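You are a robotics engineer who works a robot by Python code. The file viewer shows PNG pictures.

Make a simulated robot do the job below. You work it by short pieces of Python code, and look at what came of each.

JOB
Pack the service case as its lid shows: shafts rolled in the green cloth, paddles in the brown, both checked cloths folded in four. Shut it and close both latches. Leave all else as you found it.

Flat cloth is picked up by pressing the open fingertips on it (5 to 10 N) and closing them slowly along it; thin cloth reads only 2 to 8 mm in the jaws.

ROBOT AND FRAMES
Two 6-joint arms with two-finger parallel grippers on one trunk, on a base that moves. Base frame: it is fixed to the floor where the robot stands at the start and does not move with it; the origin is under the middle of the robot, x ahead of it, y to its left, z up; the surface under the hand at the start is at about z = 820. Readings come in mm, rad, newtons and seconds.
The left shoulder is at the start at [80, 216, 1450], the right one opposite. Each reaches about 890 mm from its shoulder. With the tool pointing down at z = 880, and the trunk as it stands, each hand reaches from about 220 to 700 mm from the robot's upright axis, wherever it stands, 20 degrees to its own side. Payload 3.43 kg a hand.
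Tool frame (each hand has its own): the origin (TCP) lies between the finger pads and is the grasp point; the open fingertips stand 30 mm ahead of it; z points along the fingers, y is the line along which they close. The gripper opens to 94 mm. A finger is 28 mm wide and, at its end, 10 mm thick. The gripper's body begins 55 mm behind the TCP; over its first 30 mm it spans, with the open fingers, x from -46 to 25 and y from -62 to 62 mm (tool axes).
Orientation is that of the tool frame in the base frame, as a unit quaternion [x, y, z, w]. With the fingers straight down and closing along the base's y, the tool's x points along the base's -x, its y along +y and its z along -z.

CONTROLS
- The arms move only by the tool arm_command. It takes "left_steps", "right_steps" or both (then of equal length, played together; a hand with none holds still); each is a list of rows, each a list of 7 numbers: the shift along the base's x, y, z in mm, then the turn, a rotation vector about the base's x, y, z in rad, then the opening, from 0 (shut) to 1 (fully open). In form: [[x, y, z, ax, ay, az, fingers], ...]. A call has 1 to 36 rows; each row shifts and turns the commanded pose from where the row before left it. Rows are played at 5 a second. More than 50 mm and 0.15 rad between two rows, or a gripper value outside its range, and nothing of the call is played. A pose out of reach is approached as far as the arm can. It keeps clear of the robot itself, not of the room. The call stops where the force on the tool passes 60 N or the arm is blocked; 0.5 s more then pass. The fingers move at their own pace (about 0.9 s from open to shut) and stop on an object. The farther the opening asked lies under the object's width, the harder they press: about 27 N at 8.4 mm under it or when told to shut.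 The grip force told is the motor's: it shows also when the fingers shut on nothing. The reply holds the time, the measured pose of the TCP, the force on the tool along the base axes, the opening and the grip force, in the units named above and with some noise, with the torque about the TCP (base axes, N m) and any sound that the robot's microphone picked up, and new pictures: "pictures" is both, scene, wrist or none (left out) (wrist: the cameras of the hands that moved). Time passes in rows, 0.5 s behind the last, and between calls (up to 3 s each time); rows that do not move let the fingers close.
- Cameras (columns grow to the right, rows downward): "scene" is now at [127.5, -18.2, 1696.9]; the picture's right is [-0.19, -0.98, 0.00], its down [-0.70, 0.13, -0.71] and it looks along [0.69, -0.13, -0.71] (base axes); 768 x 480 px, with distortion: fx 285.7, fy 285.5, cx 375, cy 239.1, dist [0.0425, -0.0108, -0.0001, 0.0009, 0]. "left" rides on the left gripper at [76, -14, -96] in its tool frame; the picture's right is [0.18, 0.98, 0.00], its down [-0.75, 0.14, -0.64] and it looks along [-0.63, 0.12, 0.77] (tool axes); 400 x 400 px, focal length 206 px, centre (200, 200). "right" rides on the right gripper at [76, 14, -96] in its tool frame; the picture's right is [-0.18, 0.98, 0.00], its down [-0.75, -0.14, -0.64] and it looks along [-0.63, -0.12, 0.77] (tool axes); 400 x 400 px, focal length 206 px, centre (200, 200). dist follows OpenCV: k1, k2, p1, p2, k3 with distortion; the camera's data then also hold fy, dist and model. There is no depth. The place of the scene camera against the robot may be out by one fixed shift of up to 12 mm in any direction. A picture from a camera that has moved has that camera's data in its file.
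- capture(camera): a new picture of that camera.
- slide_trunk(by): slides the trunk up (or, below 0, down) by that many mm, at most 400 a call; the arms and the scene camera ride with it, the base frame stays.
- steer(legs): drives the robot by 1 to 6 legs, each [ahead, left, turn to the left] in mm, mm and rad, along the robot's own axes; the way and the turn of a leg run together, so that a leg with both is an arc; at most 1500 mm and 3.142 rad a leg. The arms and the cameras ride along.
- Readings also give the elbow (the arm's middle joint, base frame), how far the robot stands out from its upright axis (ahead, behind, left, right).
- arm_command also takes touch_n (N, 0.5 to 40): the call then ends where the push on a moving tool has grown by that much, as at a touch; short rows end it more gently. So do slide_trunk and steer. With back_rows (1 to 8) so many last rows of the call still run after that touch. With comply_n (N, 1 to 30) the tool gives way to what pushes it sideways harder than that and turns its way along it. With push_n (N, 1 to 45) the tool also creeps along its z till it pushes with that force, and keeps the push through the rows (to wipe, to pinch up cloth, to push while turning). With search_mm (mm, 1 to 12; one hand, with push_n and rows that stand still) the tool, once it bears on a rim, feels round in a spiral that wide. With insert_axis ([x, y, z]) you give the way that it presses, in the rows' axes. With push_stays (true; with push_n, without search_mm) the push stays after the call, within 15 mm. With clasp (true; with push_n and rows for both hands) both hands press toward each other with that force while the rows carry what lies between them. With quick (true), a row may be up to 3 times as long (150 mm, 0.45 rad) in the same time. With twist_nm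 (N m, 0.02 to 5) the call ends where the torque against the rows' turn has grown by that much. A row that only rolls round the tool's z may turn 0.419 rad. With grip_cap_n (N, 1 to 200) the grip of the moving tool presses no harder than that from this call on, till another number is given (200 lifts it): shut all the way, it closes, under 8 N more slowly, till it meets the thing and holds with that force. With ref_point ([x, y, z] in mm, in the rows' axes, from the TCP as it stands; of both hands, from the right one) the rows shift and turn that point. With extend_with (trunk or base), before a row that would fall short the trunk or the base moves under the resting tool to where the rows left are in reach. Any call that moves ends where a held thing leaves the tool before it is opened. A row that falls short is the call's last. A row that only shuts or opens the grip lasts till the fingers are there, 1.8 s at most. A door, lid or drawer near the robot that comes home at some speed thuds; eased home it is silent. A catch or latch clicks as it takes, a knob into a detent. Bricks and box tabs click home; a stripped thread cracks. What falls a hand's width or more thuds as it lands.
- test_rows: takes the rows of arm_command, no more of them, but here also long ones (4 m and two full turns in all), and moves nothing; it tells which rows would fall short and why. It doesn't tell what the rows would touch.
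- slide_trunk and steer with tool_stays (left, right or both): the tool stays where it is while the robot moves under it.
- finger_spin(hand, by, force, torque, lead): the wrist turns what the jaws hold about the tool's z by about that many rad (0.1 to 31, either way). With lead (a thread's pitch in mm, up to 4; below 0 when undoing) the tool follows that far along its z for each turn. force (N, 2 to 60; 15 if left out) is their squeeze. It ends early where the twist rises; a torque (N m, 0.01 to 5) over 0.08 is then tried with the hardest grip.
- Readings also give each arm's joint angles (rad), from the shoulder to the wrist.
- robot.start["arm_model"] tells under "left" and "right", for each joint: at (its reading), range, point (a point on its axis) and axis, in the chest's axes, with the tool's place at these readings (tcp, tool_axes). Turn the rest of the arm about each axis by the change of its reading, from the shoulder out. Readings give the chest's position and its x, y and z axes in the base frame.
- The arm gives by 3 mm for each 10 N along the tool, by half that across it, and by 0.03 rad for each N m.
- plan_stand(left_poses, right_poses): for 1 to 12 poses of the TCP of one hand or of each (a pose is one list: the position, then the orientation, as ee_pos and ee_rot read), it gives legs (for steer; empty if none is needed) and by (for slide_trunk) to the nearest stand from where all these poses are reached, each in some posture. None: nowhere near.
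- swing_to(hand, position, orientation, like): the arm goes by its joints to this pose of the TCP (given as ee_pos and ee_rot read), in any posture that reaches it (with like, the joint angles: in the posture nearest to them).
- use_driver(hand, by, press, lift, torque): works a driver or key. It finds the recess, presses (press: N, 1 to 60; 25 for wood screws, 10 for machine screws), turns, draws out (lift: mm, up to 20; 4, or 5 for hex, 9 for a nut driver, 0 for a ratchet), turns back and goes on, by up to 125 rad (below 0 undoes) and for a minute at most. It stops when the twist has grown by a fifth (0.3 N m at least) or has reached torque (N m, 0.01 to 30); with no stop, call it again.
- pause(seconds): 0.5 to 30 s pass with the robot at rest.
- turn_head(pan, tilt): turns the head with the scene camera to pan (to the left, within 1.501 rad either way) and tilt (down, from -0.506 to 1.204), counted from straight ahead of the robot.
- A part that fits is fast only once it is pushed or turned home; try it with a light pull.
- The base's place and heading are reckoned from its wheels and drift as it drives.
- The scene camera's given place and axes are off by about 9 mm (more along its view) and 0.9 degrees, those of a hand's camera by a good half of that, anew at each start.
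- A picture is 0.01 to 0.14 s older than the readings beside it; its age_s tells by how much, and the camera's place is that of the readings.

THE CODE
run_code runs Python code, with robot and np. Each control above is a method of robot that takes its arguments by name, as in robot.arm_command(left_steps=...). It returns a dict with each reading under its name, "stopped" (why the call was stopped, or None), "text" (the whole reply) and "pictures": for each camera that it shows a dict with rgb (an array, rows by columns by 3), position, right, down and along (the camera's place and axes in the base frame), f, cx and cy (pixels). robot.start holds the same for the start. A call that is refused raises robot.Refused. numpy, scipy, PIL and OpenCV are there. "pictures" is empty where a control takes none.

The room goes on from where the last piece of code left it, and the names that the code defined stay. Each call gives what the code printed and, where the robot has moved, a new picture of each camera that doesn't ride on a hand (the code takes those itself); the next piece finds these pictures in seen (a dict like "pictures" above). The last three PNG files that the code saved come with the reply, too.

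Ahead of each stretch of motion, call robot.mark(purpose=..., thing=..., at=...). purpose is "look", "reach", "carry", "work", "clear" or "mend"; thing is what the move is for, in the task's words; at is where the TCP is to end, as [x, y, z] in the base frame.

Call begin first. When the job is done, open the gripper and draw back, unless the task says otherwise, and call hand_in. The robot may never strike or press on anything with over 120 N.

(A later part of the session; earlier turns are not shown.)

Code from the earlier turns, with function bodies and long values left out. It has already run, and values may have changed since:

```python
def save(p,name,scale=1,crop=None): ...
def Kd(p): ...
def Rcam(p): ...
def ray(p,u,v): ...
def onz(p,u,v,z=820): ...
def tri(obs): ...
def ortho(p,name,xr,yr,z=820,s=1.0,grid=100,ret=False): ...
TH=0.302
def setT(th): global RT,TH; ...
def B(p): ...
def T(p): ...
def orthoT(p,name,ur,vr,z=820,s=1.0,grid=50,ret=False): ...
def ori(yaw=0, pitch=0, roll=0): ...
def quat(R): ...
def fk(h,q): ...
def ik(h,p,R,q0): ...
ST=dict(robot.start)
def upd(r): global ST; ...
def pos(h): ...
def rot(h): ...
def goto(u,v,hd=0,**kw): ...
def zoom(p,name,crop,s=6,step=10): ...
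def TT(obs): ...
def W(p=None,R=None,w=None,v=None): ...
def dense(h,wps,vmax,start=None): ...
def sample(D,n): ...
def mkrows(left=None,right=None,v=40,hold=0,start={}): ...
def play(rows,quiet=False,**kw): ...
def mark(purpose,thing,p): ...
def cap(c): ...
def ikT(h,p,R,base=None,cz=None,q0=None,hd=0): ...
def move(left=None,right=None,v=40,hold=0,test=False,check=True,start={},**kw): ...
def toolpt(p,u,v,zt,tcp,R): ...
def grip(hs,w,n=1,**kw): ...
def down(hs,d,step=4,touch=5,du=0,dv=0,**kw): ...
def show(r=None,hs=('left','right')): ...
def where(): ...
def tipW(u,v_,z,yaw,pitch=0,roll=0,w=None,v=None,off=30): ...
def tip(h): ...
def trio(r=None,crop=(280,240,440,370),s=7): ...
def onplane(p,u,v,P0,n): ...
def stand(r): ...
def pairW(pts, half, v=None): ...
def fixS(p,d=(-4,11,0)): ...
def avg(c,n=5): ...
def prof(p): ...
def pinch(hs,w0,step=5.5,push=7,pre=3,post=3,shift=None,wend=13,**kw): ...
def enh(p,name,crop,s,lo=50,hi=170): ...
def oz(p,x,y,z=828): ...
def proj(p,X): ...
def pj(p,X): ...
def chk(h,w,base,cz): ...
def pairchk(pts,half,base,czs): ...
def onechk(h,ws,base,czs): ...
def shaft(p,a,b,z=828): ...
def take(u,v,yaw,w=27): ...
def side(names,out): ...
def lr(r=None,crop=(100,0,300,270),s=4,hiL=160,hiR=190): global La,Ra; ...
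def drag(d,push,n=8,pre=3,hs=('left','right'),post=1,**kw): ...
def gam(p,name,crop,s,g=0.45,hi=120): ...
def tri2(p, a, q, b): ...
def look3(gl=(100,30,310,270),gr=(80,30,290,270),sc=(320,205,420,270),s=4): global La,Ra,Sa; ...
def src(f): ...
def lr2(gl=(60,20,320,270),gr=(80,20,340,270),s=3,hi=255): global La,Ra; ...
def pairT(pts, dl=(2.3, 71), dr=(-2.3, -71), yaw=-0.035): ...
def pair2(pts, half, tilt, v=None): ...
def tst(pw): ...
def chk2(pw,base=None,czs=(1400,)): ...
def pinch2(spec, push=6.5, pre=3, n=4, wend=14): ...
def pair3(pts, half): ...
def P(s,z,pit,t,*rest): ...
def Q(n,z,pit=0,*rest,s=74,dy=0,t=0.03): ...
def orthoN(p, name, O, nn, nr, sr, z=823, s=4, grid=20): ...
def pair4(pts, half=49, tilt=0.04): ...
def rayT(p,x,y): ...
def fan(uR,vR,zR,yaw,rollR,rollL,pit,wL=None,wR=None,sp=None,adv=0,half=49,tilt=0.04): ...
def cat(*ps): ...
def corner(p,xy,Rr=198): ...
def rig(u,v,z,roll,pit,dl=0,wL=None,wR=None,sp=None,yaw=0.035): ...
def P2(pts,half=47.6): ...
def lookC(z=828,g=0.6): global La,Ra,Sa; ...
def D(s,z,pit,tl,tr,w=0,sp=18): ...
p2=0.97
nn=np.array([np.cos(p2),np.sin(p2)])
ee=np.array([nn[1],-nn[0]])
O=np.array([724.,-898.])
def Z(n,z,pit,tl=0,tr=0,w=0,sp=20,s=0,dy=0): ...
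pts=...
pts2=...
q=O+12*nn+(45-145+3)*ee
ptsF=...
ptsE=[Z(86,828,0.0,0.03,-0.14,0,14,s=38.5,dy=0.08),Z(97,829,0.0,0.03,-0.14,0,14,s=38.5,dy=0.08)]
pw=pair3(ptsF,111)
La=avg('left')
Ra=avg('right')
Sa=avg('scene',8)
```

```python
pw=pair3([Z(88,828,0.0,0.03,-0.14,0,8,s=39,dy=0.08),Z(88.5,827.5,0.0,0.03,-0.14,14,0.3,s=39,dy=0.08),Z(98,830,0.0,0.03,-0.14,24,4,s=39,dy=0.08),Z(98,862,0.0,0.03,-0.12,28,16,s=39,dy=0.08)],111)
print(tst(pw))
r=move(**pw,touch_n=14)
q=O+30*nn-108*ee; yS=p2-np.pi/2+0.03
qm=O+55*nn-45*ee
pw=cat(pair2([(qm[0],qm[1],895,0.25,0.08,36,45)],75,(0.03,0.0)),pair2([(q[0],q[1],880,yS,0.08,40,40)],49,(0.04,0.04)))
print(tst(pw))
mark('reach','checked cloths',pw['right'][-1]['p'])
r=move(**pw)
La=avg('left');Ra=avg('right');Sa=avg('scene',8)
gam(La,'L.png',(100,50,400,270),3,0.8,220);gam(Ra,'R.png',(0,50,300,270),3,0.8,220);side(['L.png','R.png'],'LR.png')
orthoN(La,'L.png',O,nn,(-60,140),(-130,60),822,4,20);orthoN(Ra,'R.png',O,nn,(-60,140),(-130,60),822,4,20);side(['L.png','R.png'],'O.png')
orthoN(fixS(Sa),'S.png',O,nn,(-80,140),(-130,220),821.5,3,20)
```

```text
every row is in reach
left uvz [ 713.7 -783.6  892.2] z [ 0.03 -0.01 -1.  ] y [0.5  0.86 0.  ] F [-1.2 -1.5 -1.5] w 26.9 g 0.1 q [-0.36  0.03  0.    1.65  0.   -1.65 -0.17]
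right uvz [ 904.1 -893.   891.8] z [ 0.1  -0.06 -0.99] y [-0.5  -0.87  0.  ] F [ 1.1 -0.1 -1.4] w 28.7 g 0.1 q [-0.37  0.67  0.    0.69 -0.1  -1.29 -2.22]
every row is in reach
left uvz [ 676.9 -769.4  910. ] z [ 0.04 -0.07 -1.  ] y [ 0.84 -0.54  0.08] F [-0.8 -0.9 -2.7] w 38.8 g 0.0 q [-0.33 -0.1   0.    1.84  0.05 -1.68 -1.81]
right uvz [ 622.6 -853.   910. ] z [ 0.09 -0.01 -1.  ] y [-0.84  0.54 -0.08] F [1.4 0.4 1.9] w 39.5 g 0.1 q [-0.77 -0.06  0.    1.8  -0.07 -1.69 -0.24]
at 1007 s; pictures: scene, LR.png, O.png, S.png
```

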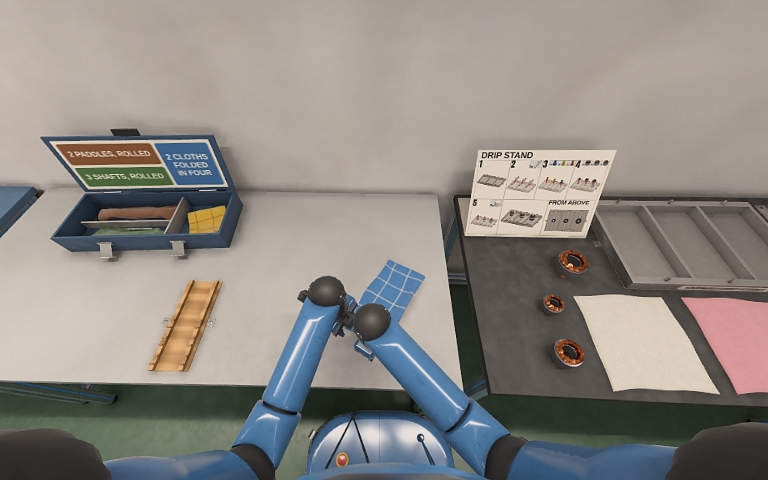

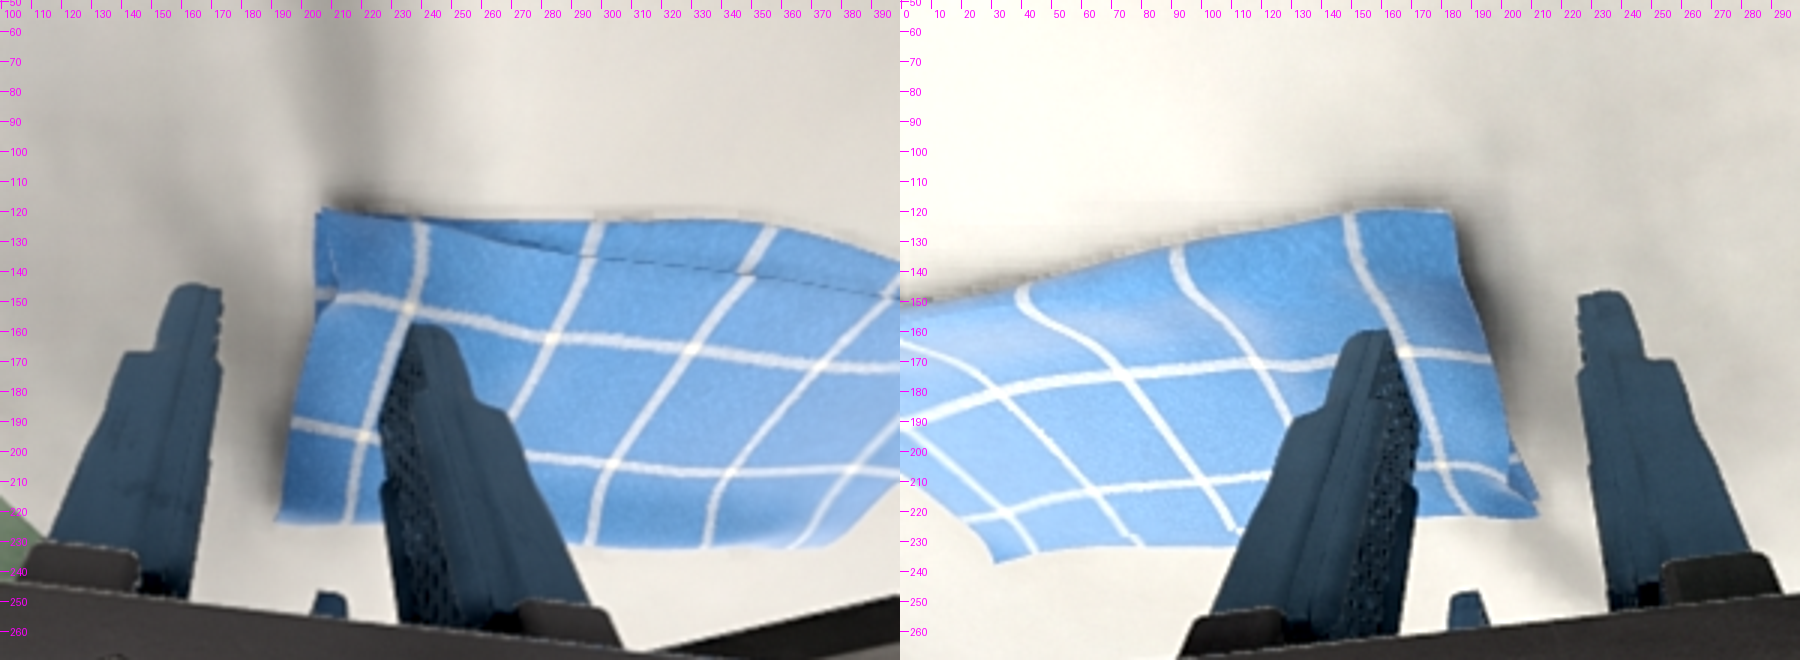

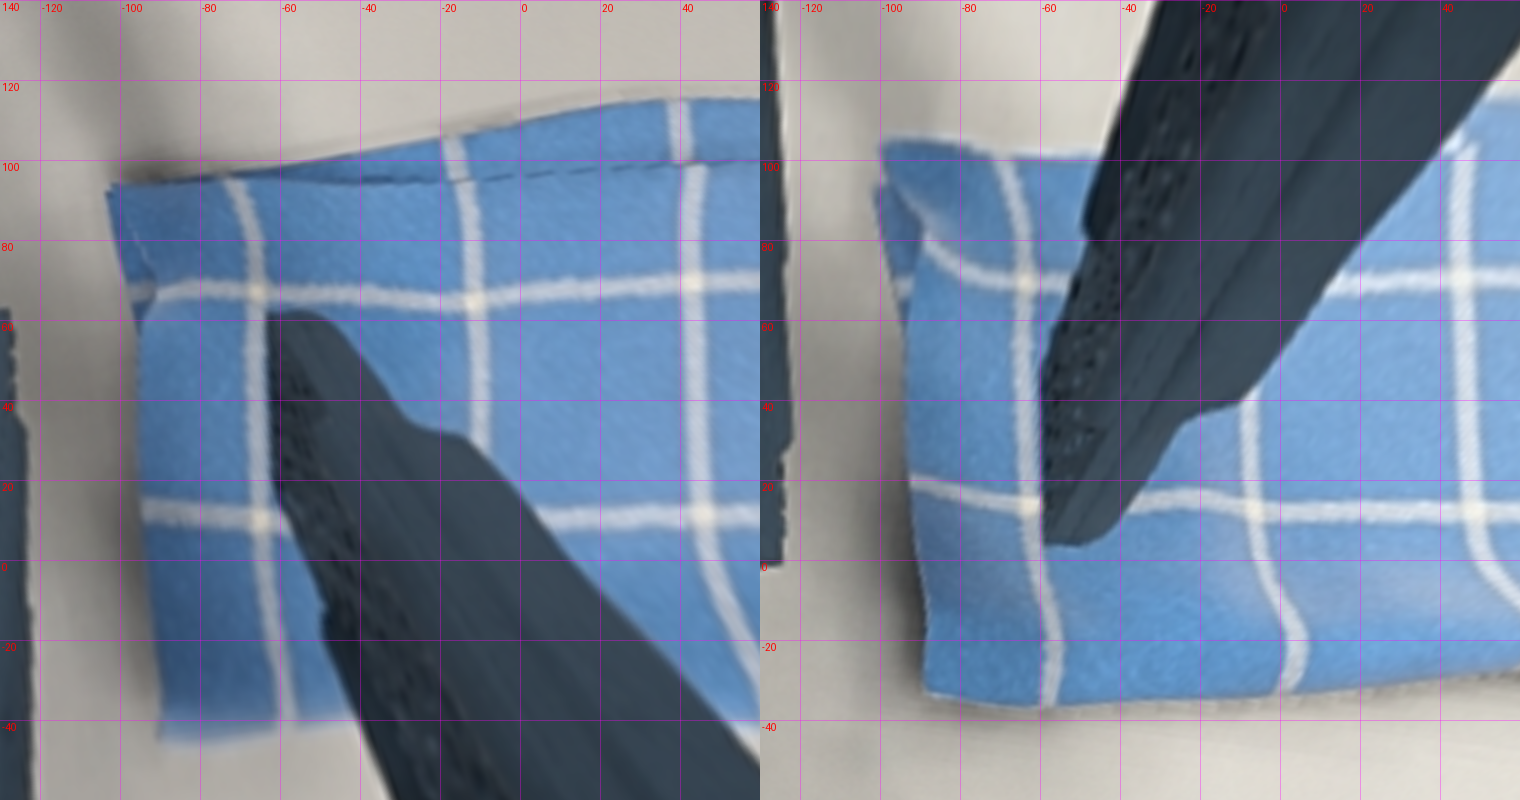

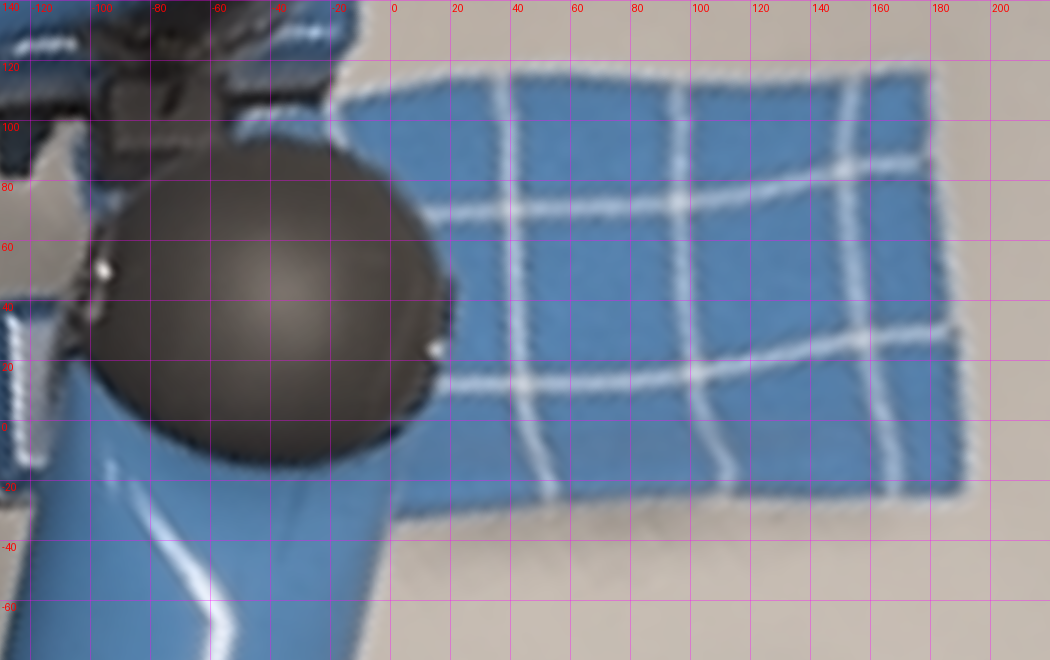

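```python
q=O+29.5*nn-87.5*ee; yS=p2-np.pi/2+0.05
pw=pair2([(q[0],q[1],850,yS,0.05,40,20),(q[0],q[1],833,yS,0.05,40,10)],48.8,(0.04,0.04))
mark('reach','checked cloths',pw['right'][-1]['p'])
r=move(**pw,touch_n=10)
La=avg('left');Ra=avg('right')
gam(La,'L.png',(80,50,330,270),3,0.8,220);gam(Ra,'R.png',(70,50,320,270),3,0.8,220);side(['L.png','R.png'],'LR.png')
for h in('left','right'): t=np.array(tip(h))[:2]-O; print(h,t@nn,t@ee)
orthoN(La,'L.png',O,nn,(40,120),(-130,-40),822,7,10);orthoN(Ra,'R.png',O,nn,(-60,20),(-130,-40),822,7,10);side(['L.png','R.png'],'O.png')
```

```text
left uvz [ 693.6 -781.   863.3] z [ 0.02 -0.06 -1.  ] y [ 0.85 -0.52  0.05] F [-0.6 -1.2  3.3] w 38.8 g 0.1 q [-0.35 -0.03  0.    1.62  0.05 -1.55 -1.78]
right uvz [ 642.  -865.9  863.2] z [ 0.06  0.02 -1.  ] y [-0.85  0.52 -0.05] F [-0.1 -0.2 -0.9] w 39.5 g 0.1 q [-0.68 -0.04  0.    1.64 -0.03 -1.54 -0.34]
left 78.19511735779079 -89.5535088072338
right -18.47287679049658 -84.4695613625087
at 1009 s; pictures: scene, LR.png, O.png
```

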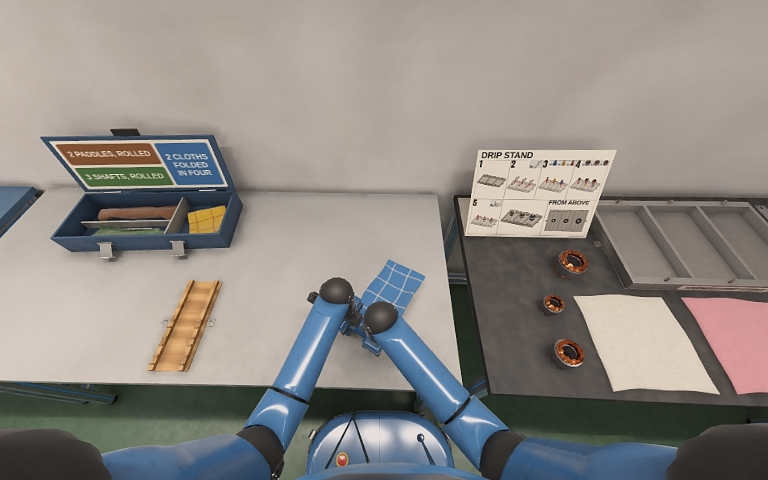

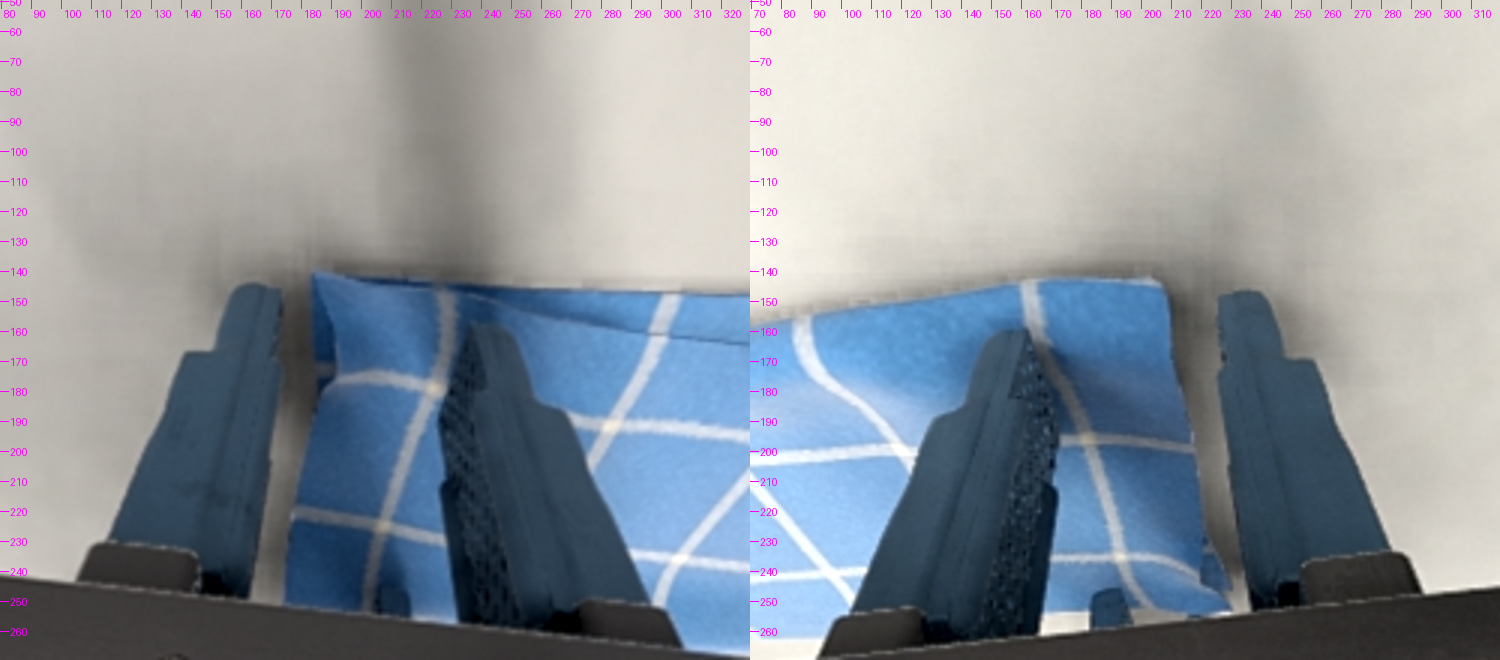

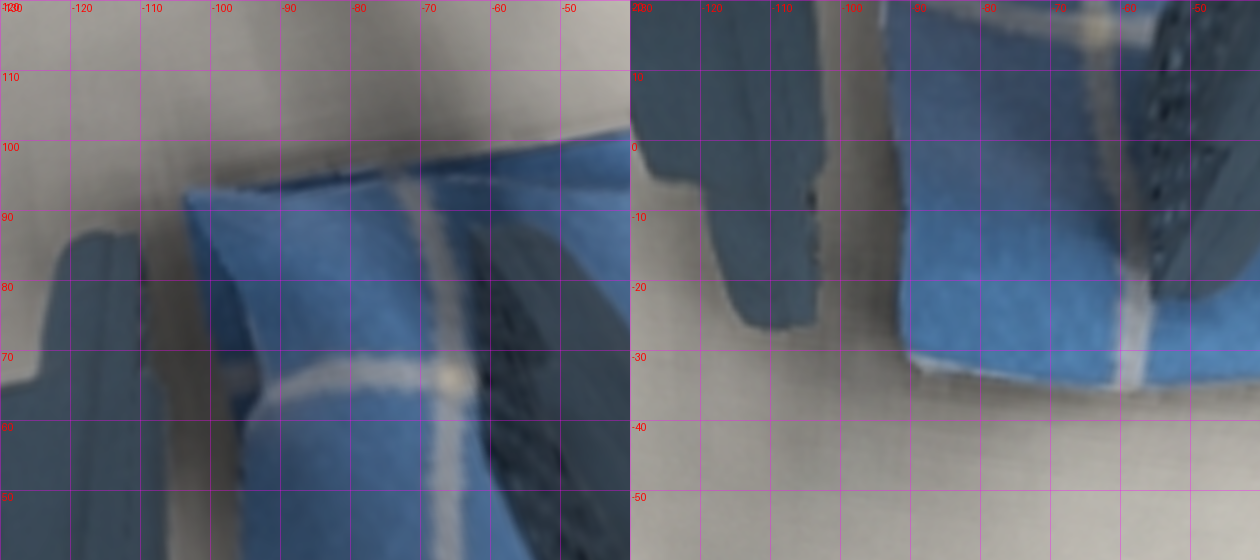

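```python
mark('work','checked cloths',(657,-875,852))
r=down(['left','right'],13.5,step=3.4,touch=5)
fw=np.array([np.cos(yS),np.sin(yS)]); sh=tuple(18*fw)
r=pinch2({'left':(39.5,sh),'right':(39.5,sh)},push=6,n=5)
La=avg('left');Ra=avg('right')
gam(La,'L.png',(100,70,330,250),4,0.8,220);gam(Ra,'R.png',(70,70,300,250),4,0.8,220);side(['L.png','R.png'],'LR.png')
print(np.linalg.norm(np.array(tip('left'))-np.array(tip('right'))))
```

```text
STOPPED: stopped in row 4 (left hand): the force on the tool changed by as much as was asked; the commanded pose now lies on the row's line, as far along as the tool got
left uvz [ 692.7 -781.2  852.3] z [ 0.03 -0.06 -1.  ] y [ 0.85 -0.52  0.05] F [-0.8  1.7 -1.7] w 38.8 g 0.1 q [-0.35 -0.03  0.    1.59  0.05 -1.52 -1.78]
right uvz [ 641.5 -865.9  852. ] z [ 0.06  0.02 -1.  ] y [-0.85  0.52 -0.05] F [1.1 1.9 1.7] w 39.5 g 0.1 q [-0.68 -0.04  0.    1.6  -0.03 -1.5  -0.34]
left uvz [ 707.8 -790.3  852.6] z [ 0.03 -0.06 -1.  ] y [ 0.85 -0.52  0.06] F [-0.5  0.4  6. ] w 8.4 g 21.8 q [-0.36  0.02  0.    1.53  0.05 -1.51 -1.77]
right uvz [ 656.4 -874.3  852.2] z [ 0.07  0.01 -1.  ] y [-0.85  0.52 -0.05] F [0.9 2.2 6.9] w 2.8 g 26.6 q [-0.63 -0.02  0.    1.58 -0.03 -1.49 -0.39]
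95.76486929923959
at 1019 s; pictures: scene, LR.png
```

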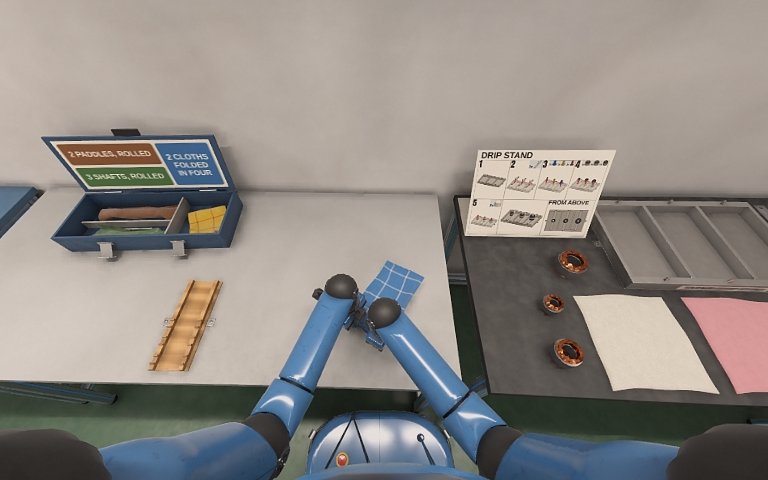

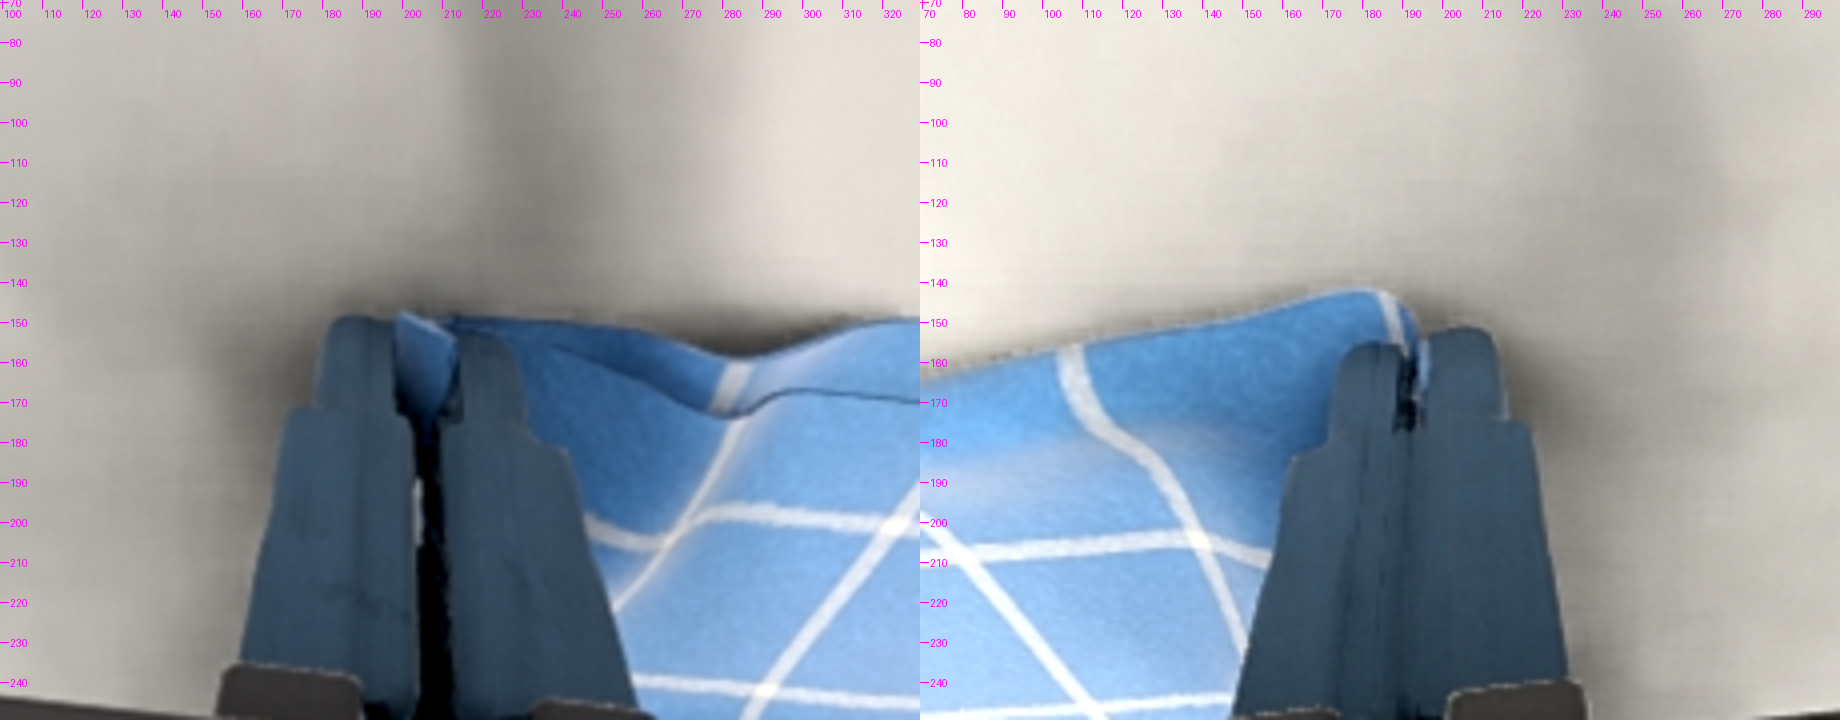

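```python
c0=(np.array(tip('left'))+np.array(tip('right')))/2; print(c0)
pw=pair2([(c0[0]+2,c0[1]-1,840,yS,0.07,0,10),(c0[0]+50,c0[1]-28,930,yS+0.08,0.2,0,28),(790,-875,1050,-0.2,0.42,0,30),(828,-862,1180,0.0,0.7,0,30)],47.7,(0.04,0.04))
print(tst(pw))
mark('carry','checked cloths',pw['right'][-1]['p'])
r=move(**pw)
La=avg('left');Ra=avg('right');Sa=avg('scene')
gam(La,'L.png',(40,20,280,270),3,0.8,220);gam(Ra,'R.png',(120,20,360,270),3,0.8,220);side(['L.png','R.png'],'LR.png')
enh(Sa,'S.png',(320,180,440,300),8,10,220)
```

```text
[ 683.54151393 -833.04391946  822.47680077]
every row is in reach
left uvz [ 809.7 -813.4 1200.3] z [ 0.64 -0.04 -0.77] y [ 0.77 -0.    0.64] F [-0.  -2.8 -0.8] w 7.0 g 18.2 q [-0.46  0.28  0.    2.24 -0.25 -1.85 -1.29]
right uvz [ 809.5 -911.4 1200.1] z [ 0.64  0.04 -0.77] y [-0.77  0.01 -0.64] F [-0.8  0.5 -1.8] w 2.8 g 27.4 q [-0.48  0.28  0.    2.23 -0.28 -1.85 -1.26]
at 1024 s; pictures: scene, LR.png, S.png
```

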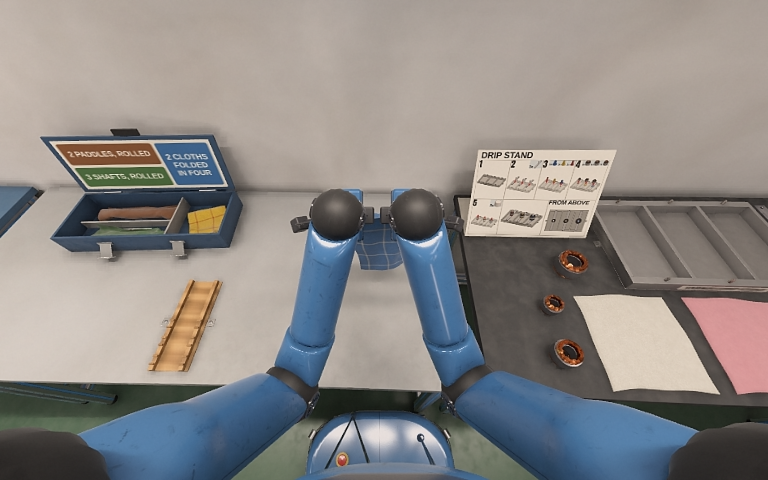

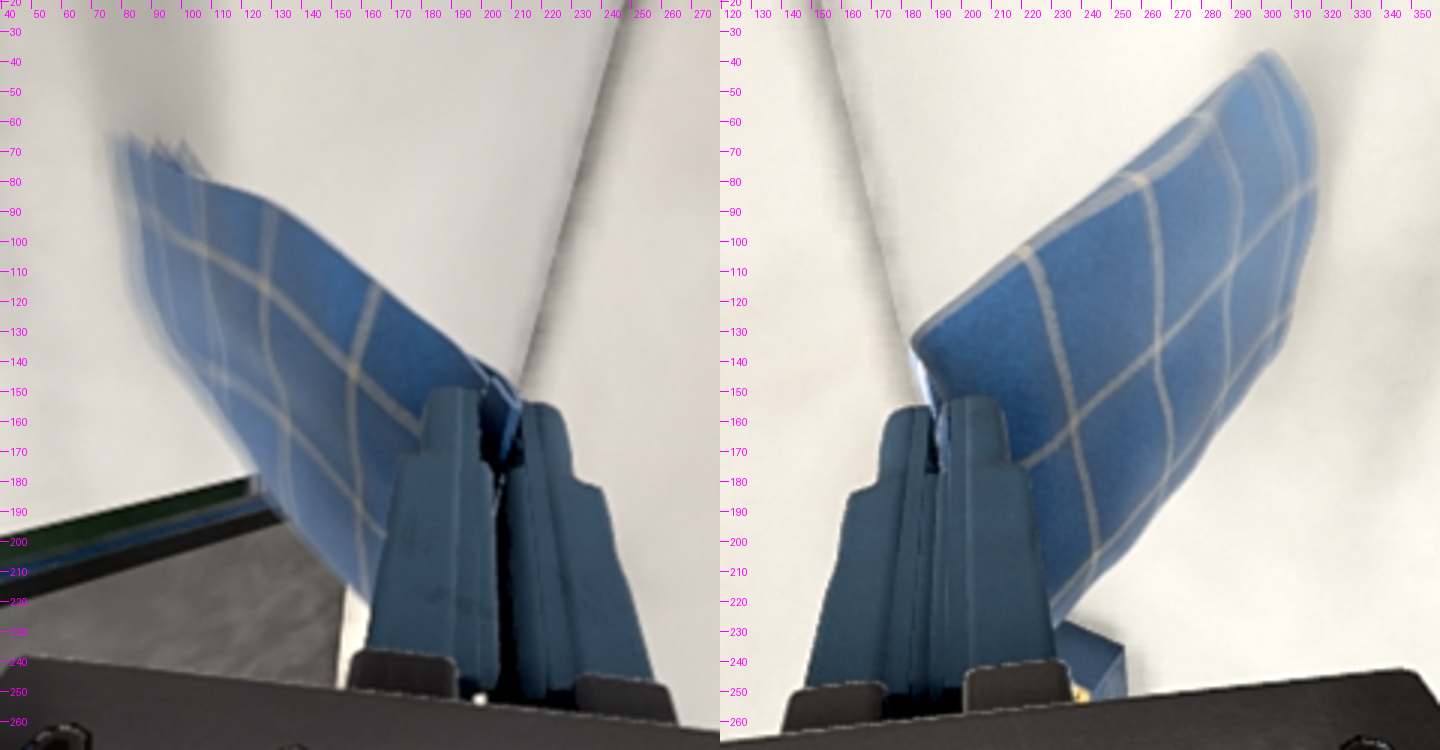

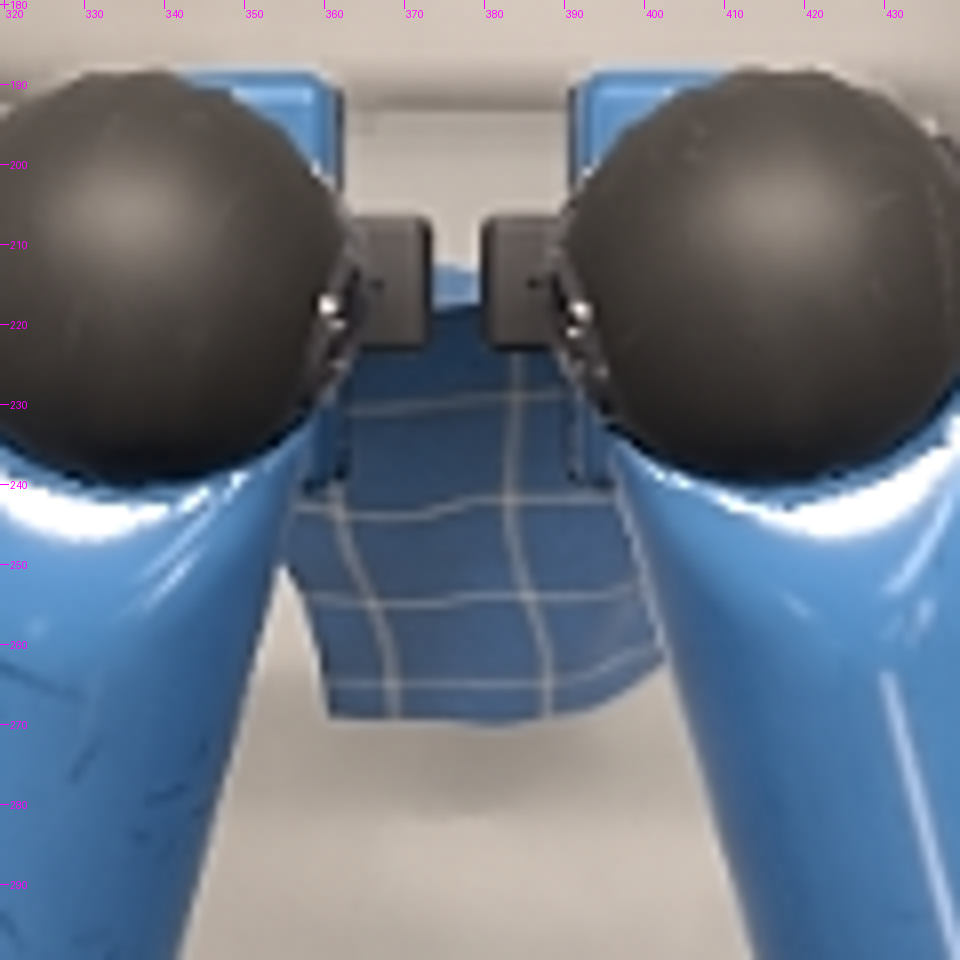

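```python
mark('carry','checked cloths',(960,-240,1200))
r=goto(434,-215,0.033)
show();print(T(list(ST['robot x, y, heading'][:2])+[0]),ST['robot x, y, heading'][2]-TH)
```

```text
left uvz [ 956.9 -132.3 1199.9] z [ 0.64 -0.02 -0.77] y [0.77 0.02 0.64] F [-1.4 -1.  -0.2] w 7.0 g 18.2 q [-0.46  0.28  0.    2.24 -0.25 -1.85 -1.29]
right uvz [ 959.6 -230.2 1199.7] z [ 0.64  0.06 -0.77] y [-0.77 -0.02 -0.64] F [-0.2  0.5 -1.2] w 2.8 g 27.1 q [-0.48  0.28  0.    2.23 -0.28 -1.85 -1.26]
[ 434.2344601  -201.78662906    0.        ] 0.031000000000000028
at 1029 s; pictures: scene
```

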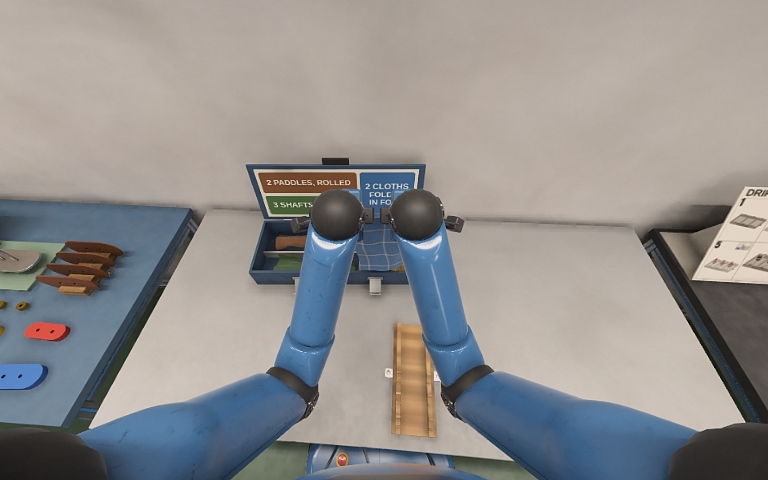

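```python
La=avg('left');Ra=avg('right');Sa=avg('scene')
gam(La,'L.png',(0,0,400,270),2,0.8,255);gam(Ra,'R.png',(0,0,400,270),2,0.8,255);side(['L.png','R.png'],'LR.png')
orthoT(La,'L.png',(920,1240),(-360,-60),904,2,20);orthoT(Ra,'R.png',(920,1240),(-360,-60),904,2,20);side(['L.png','R.png'],'O.png')
enh(Sa,'S.png',(330,200,440,300),8,10,200)
```

```text
at 1030 s; pictures: LR.png, O.png, S.png
```

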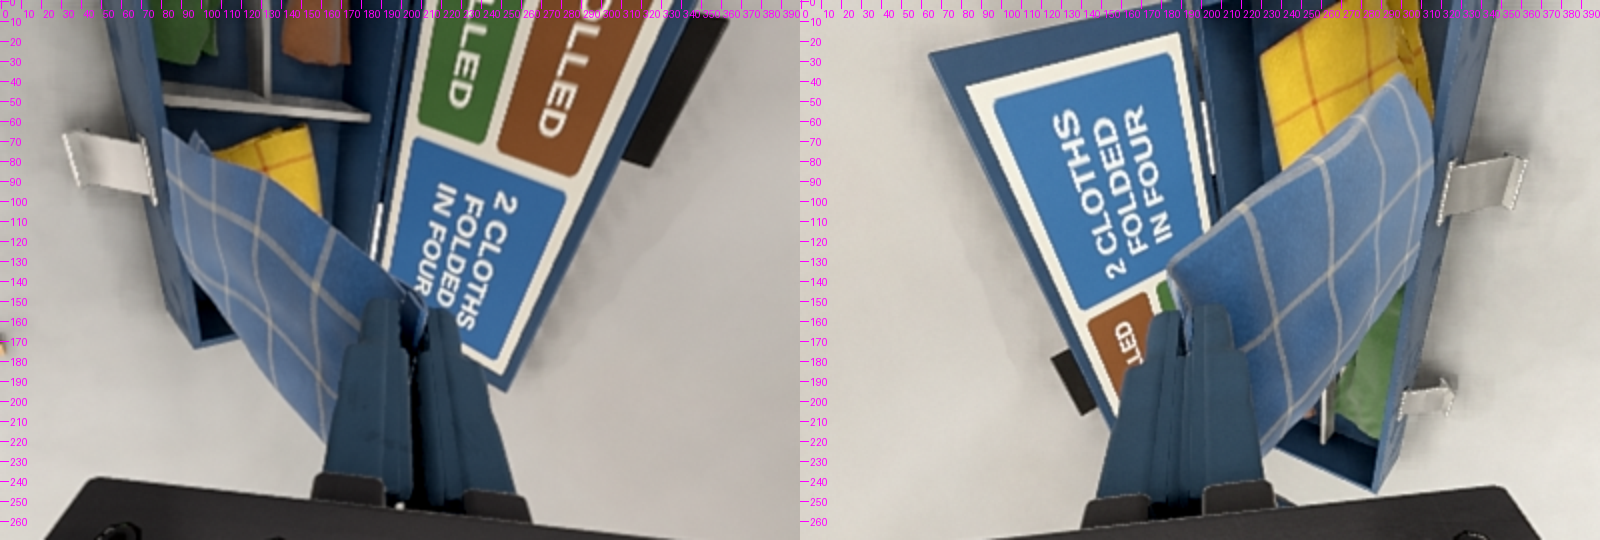

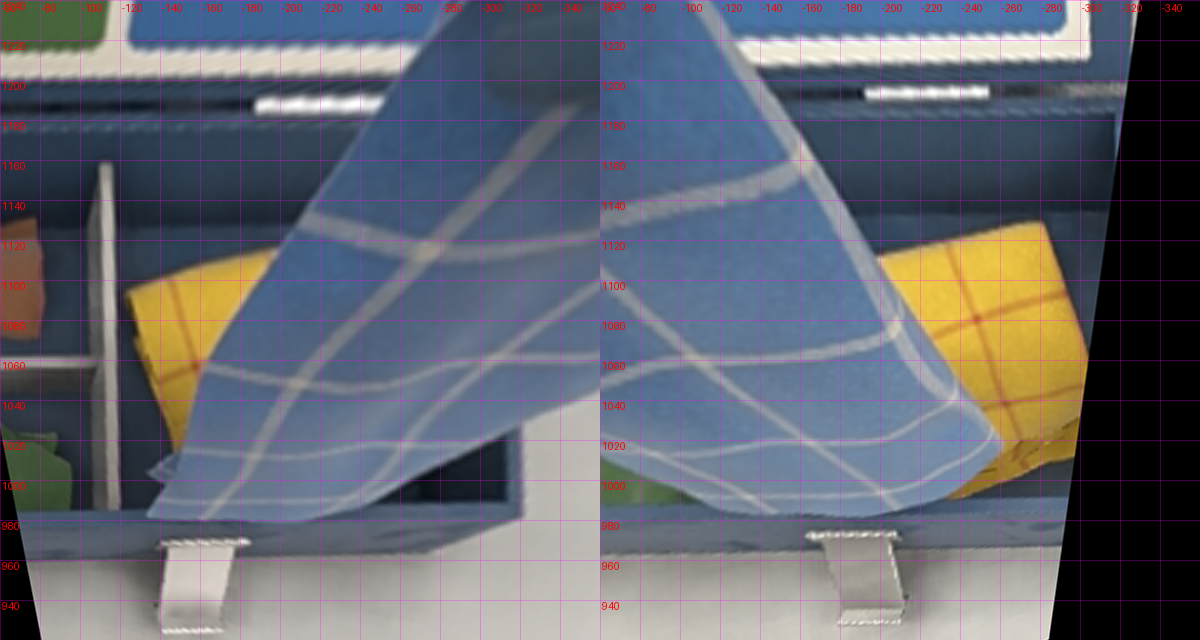

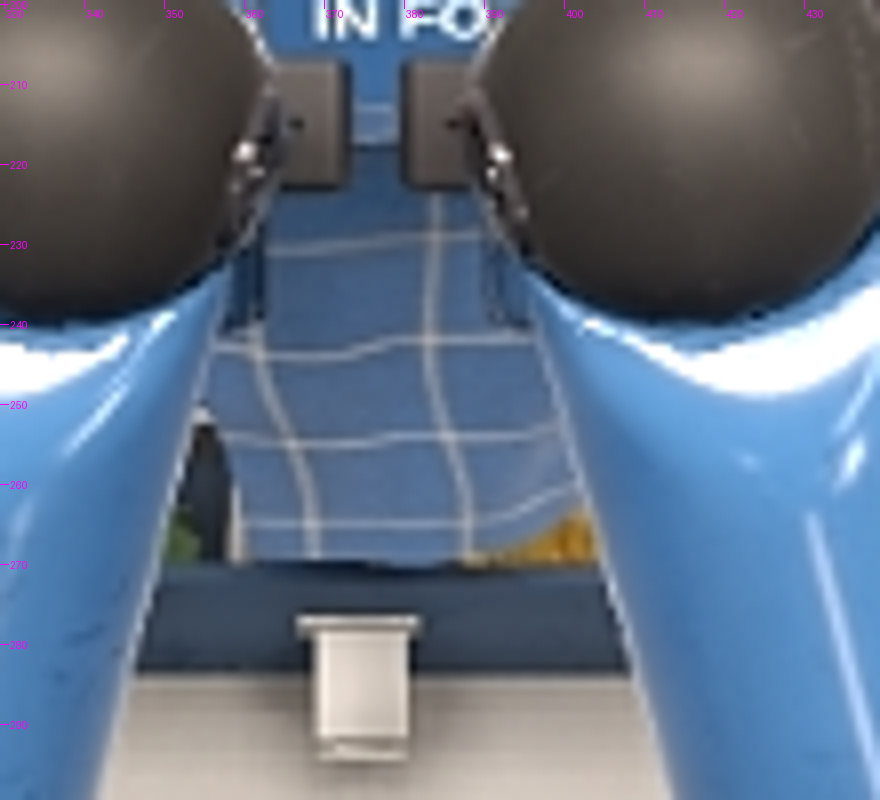

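```python
pw=pair2([(997,-198,1168,-0.1,0.67,0,14),(997,-200,1112,-0.18,0.55,0,18),(1024,-200,1084,-0.16,0.5,0,12),(1086,-201,1022,-0.06,0.4,0,18),(1143,-201,972,0.04,0.32,0,18)],47.7,(0.04,0.04))
print(tst(pw))
mark('work','checked cloths',pw['right'][-1]['p'])
r=move(**pw,touch_n=12)
lookC(840)
```

```text
every row is in reach
left uvz [1131.2 -154.1 1001.2] z [ 0.32 -0.03 -0.95] y [0.95 0.03 0.32] F [ 3.2 -0.6 -1.9] w 7.0 g 17.8 q [-0.32  0.71  0.    0.94 -0.06 -1.33 -1.25]
right uvz [1135.  -251.  1000.1] z [ 0.31  0.06 -0.95] y [-0.95 -0.03 -0.31] F [-1.3  1.3 -1.3] w 2.8 g 27.3 q [-0.24  0.66  0.    1.02 -0.03 -1.36 -1.34]
at 1042 s; pictures: scene, LR.png, O.png, S.png
```

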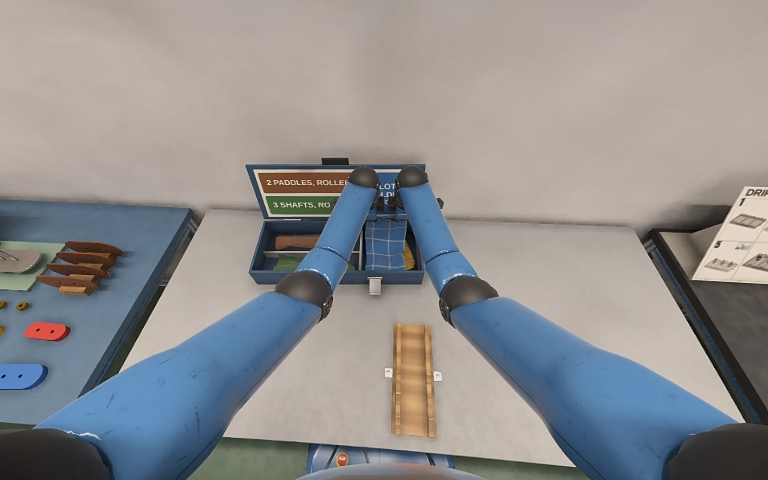

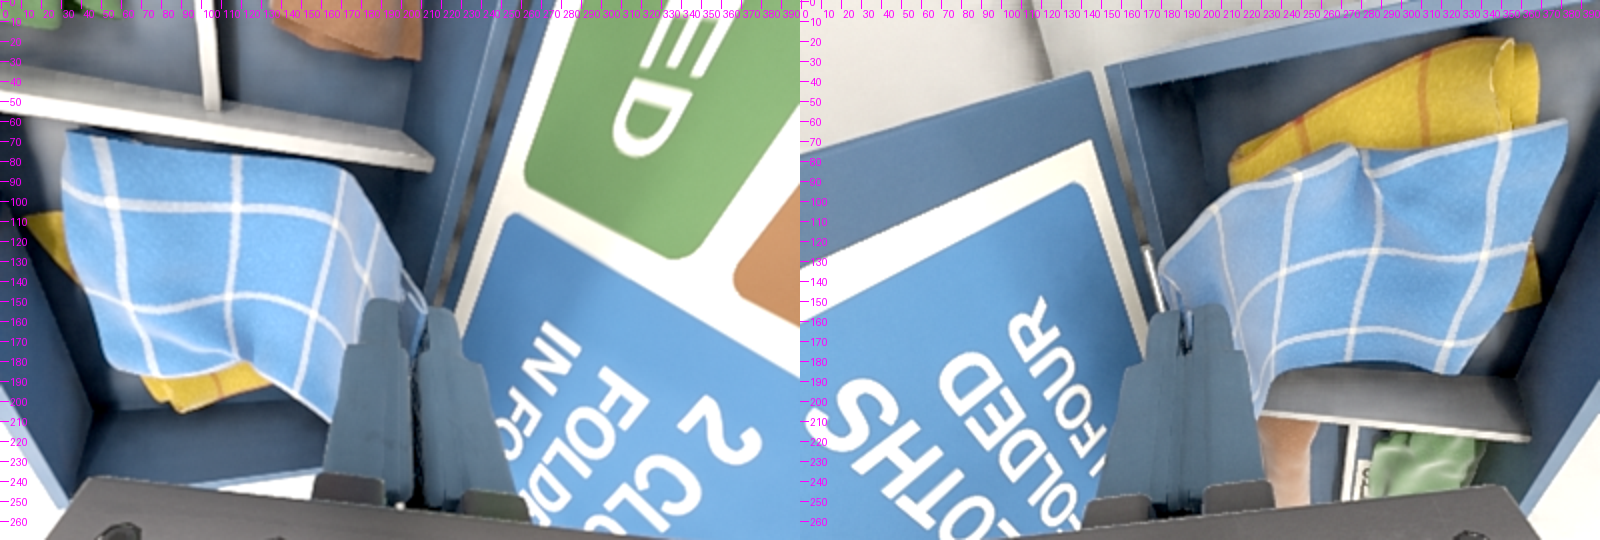

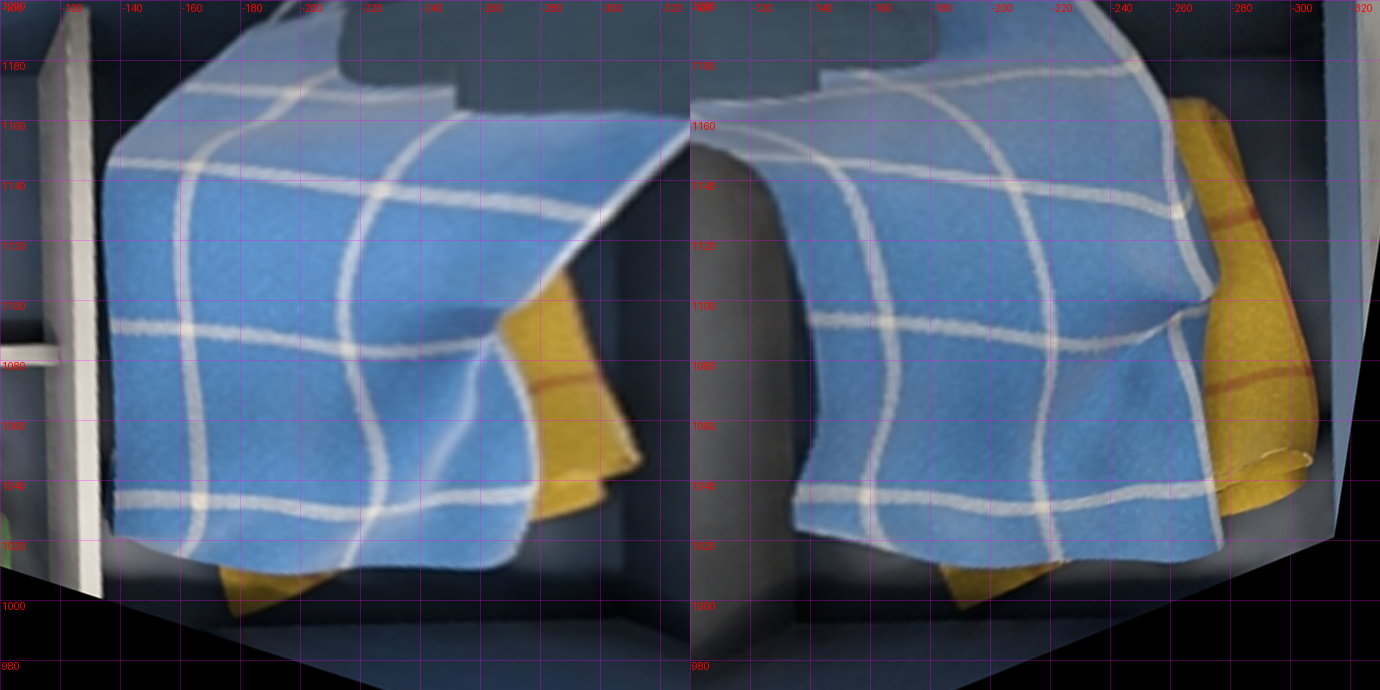

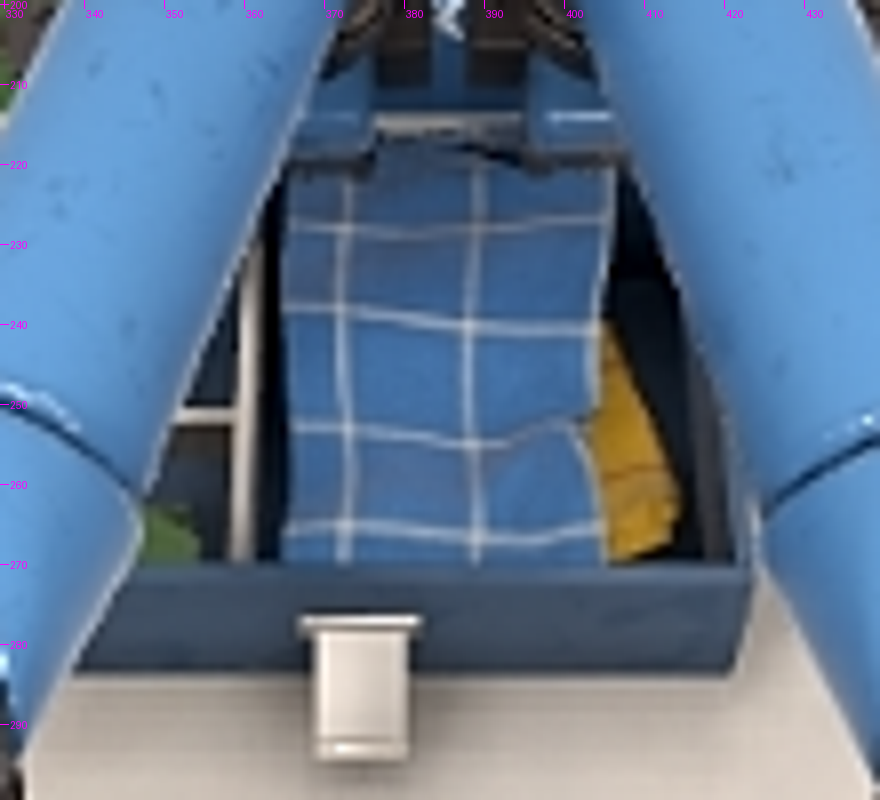

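```python
pw=pair2([(1146,-202,958,0.0,0.28,0,10),(1112,-203,940,-0.02,0.2,0,16),(1075,-204,903,-0.02,0.1,0,16),(1045,-204,868,-0.02,0.04,0,12)],47.7,(0.04,0.04))
print(tst(pw))
mark('work','checked cloths',pw['right'][-1]['p'])
r=move(**pw,touch_n=10)
lookC(842)
```

```text
every row is in reach
left uvz [1045.4 -154.7  898. ] z [ 0.04 -0.04 -1.  ] y [ 1.   -0.02  0.04] F [-1.6  0.2 -0.2] w 7.0 g 17.5 q [-0.33  0.65  0.    0.74  0.03 -1.35 -1.3 ]
right uvz [1043.3 -252.5  898.1] z [ 0.04  0.03 -1.  ] y [-1.    0.01 -0.04] F [ 0.6  0.2 -0.5] w 2.8 g 27.5 q [-0.26  0.56  0.    0.9   0.02 -1.41 -1.27]
at 1049 s; pictures: scene, LR.png, O.png, S.png
```

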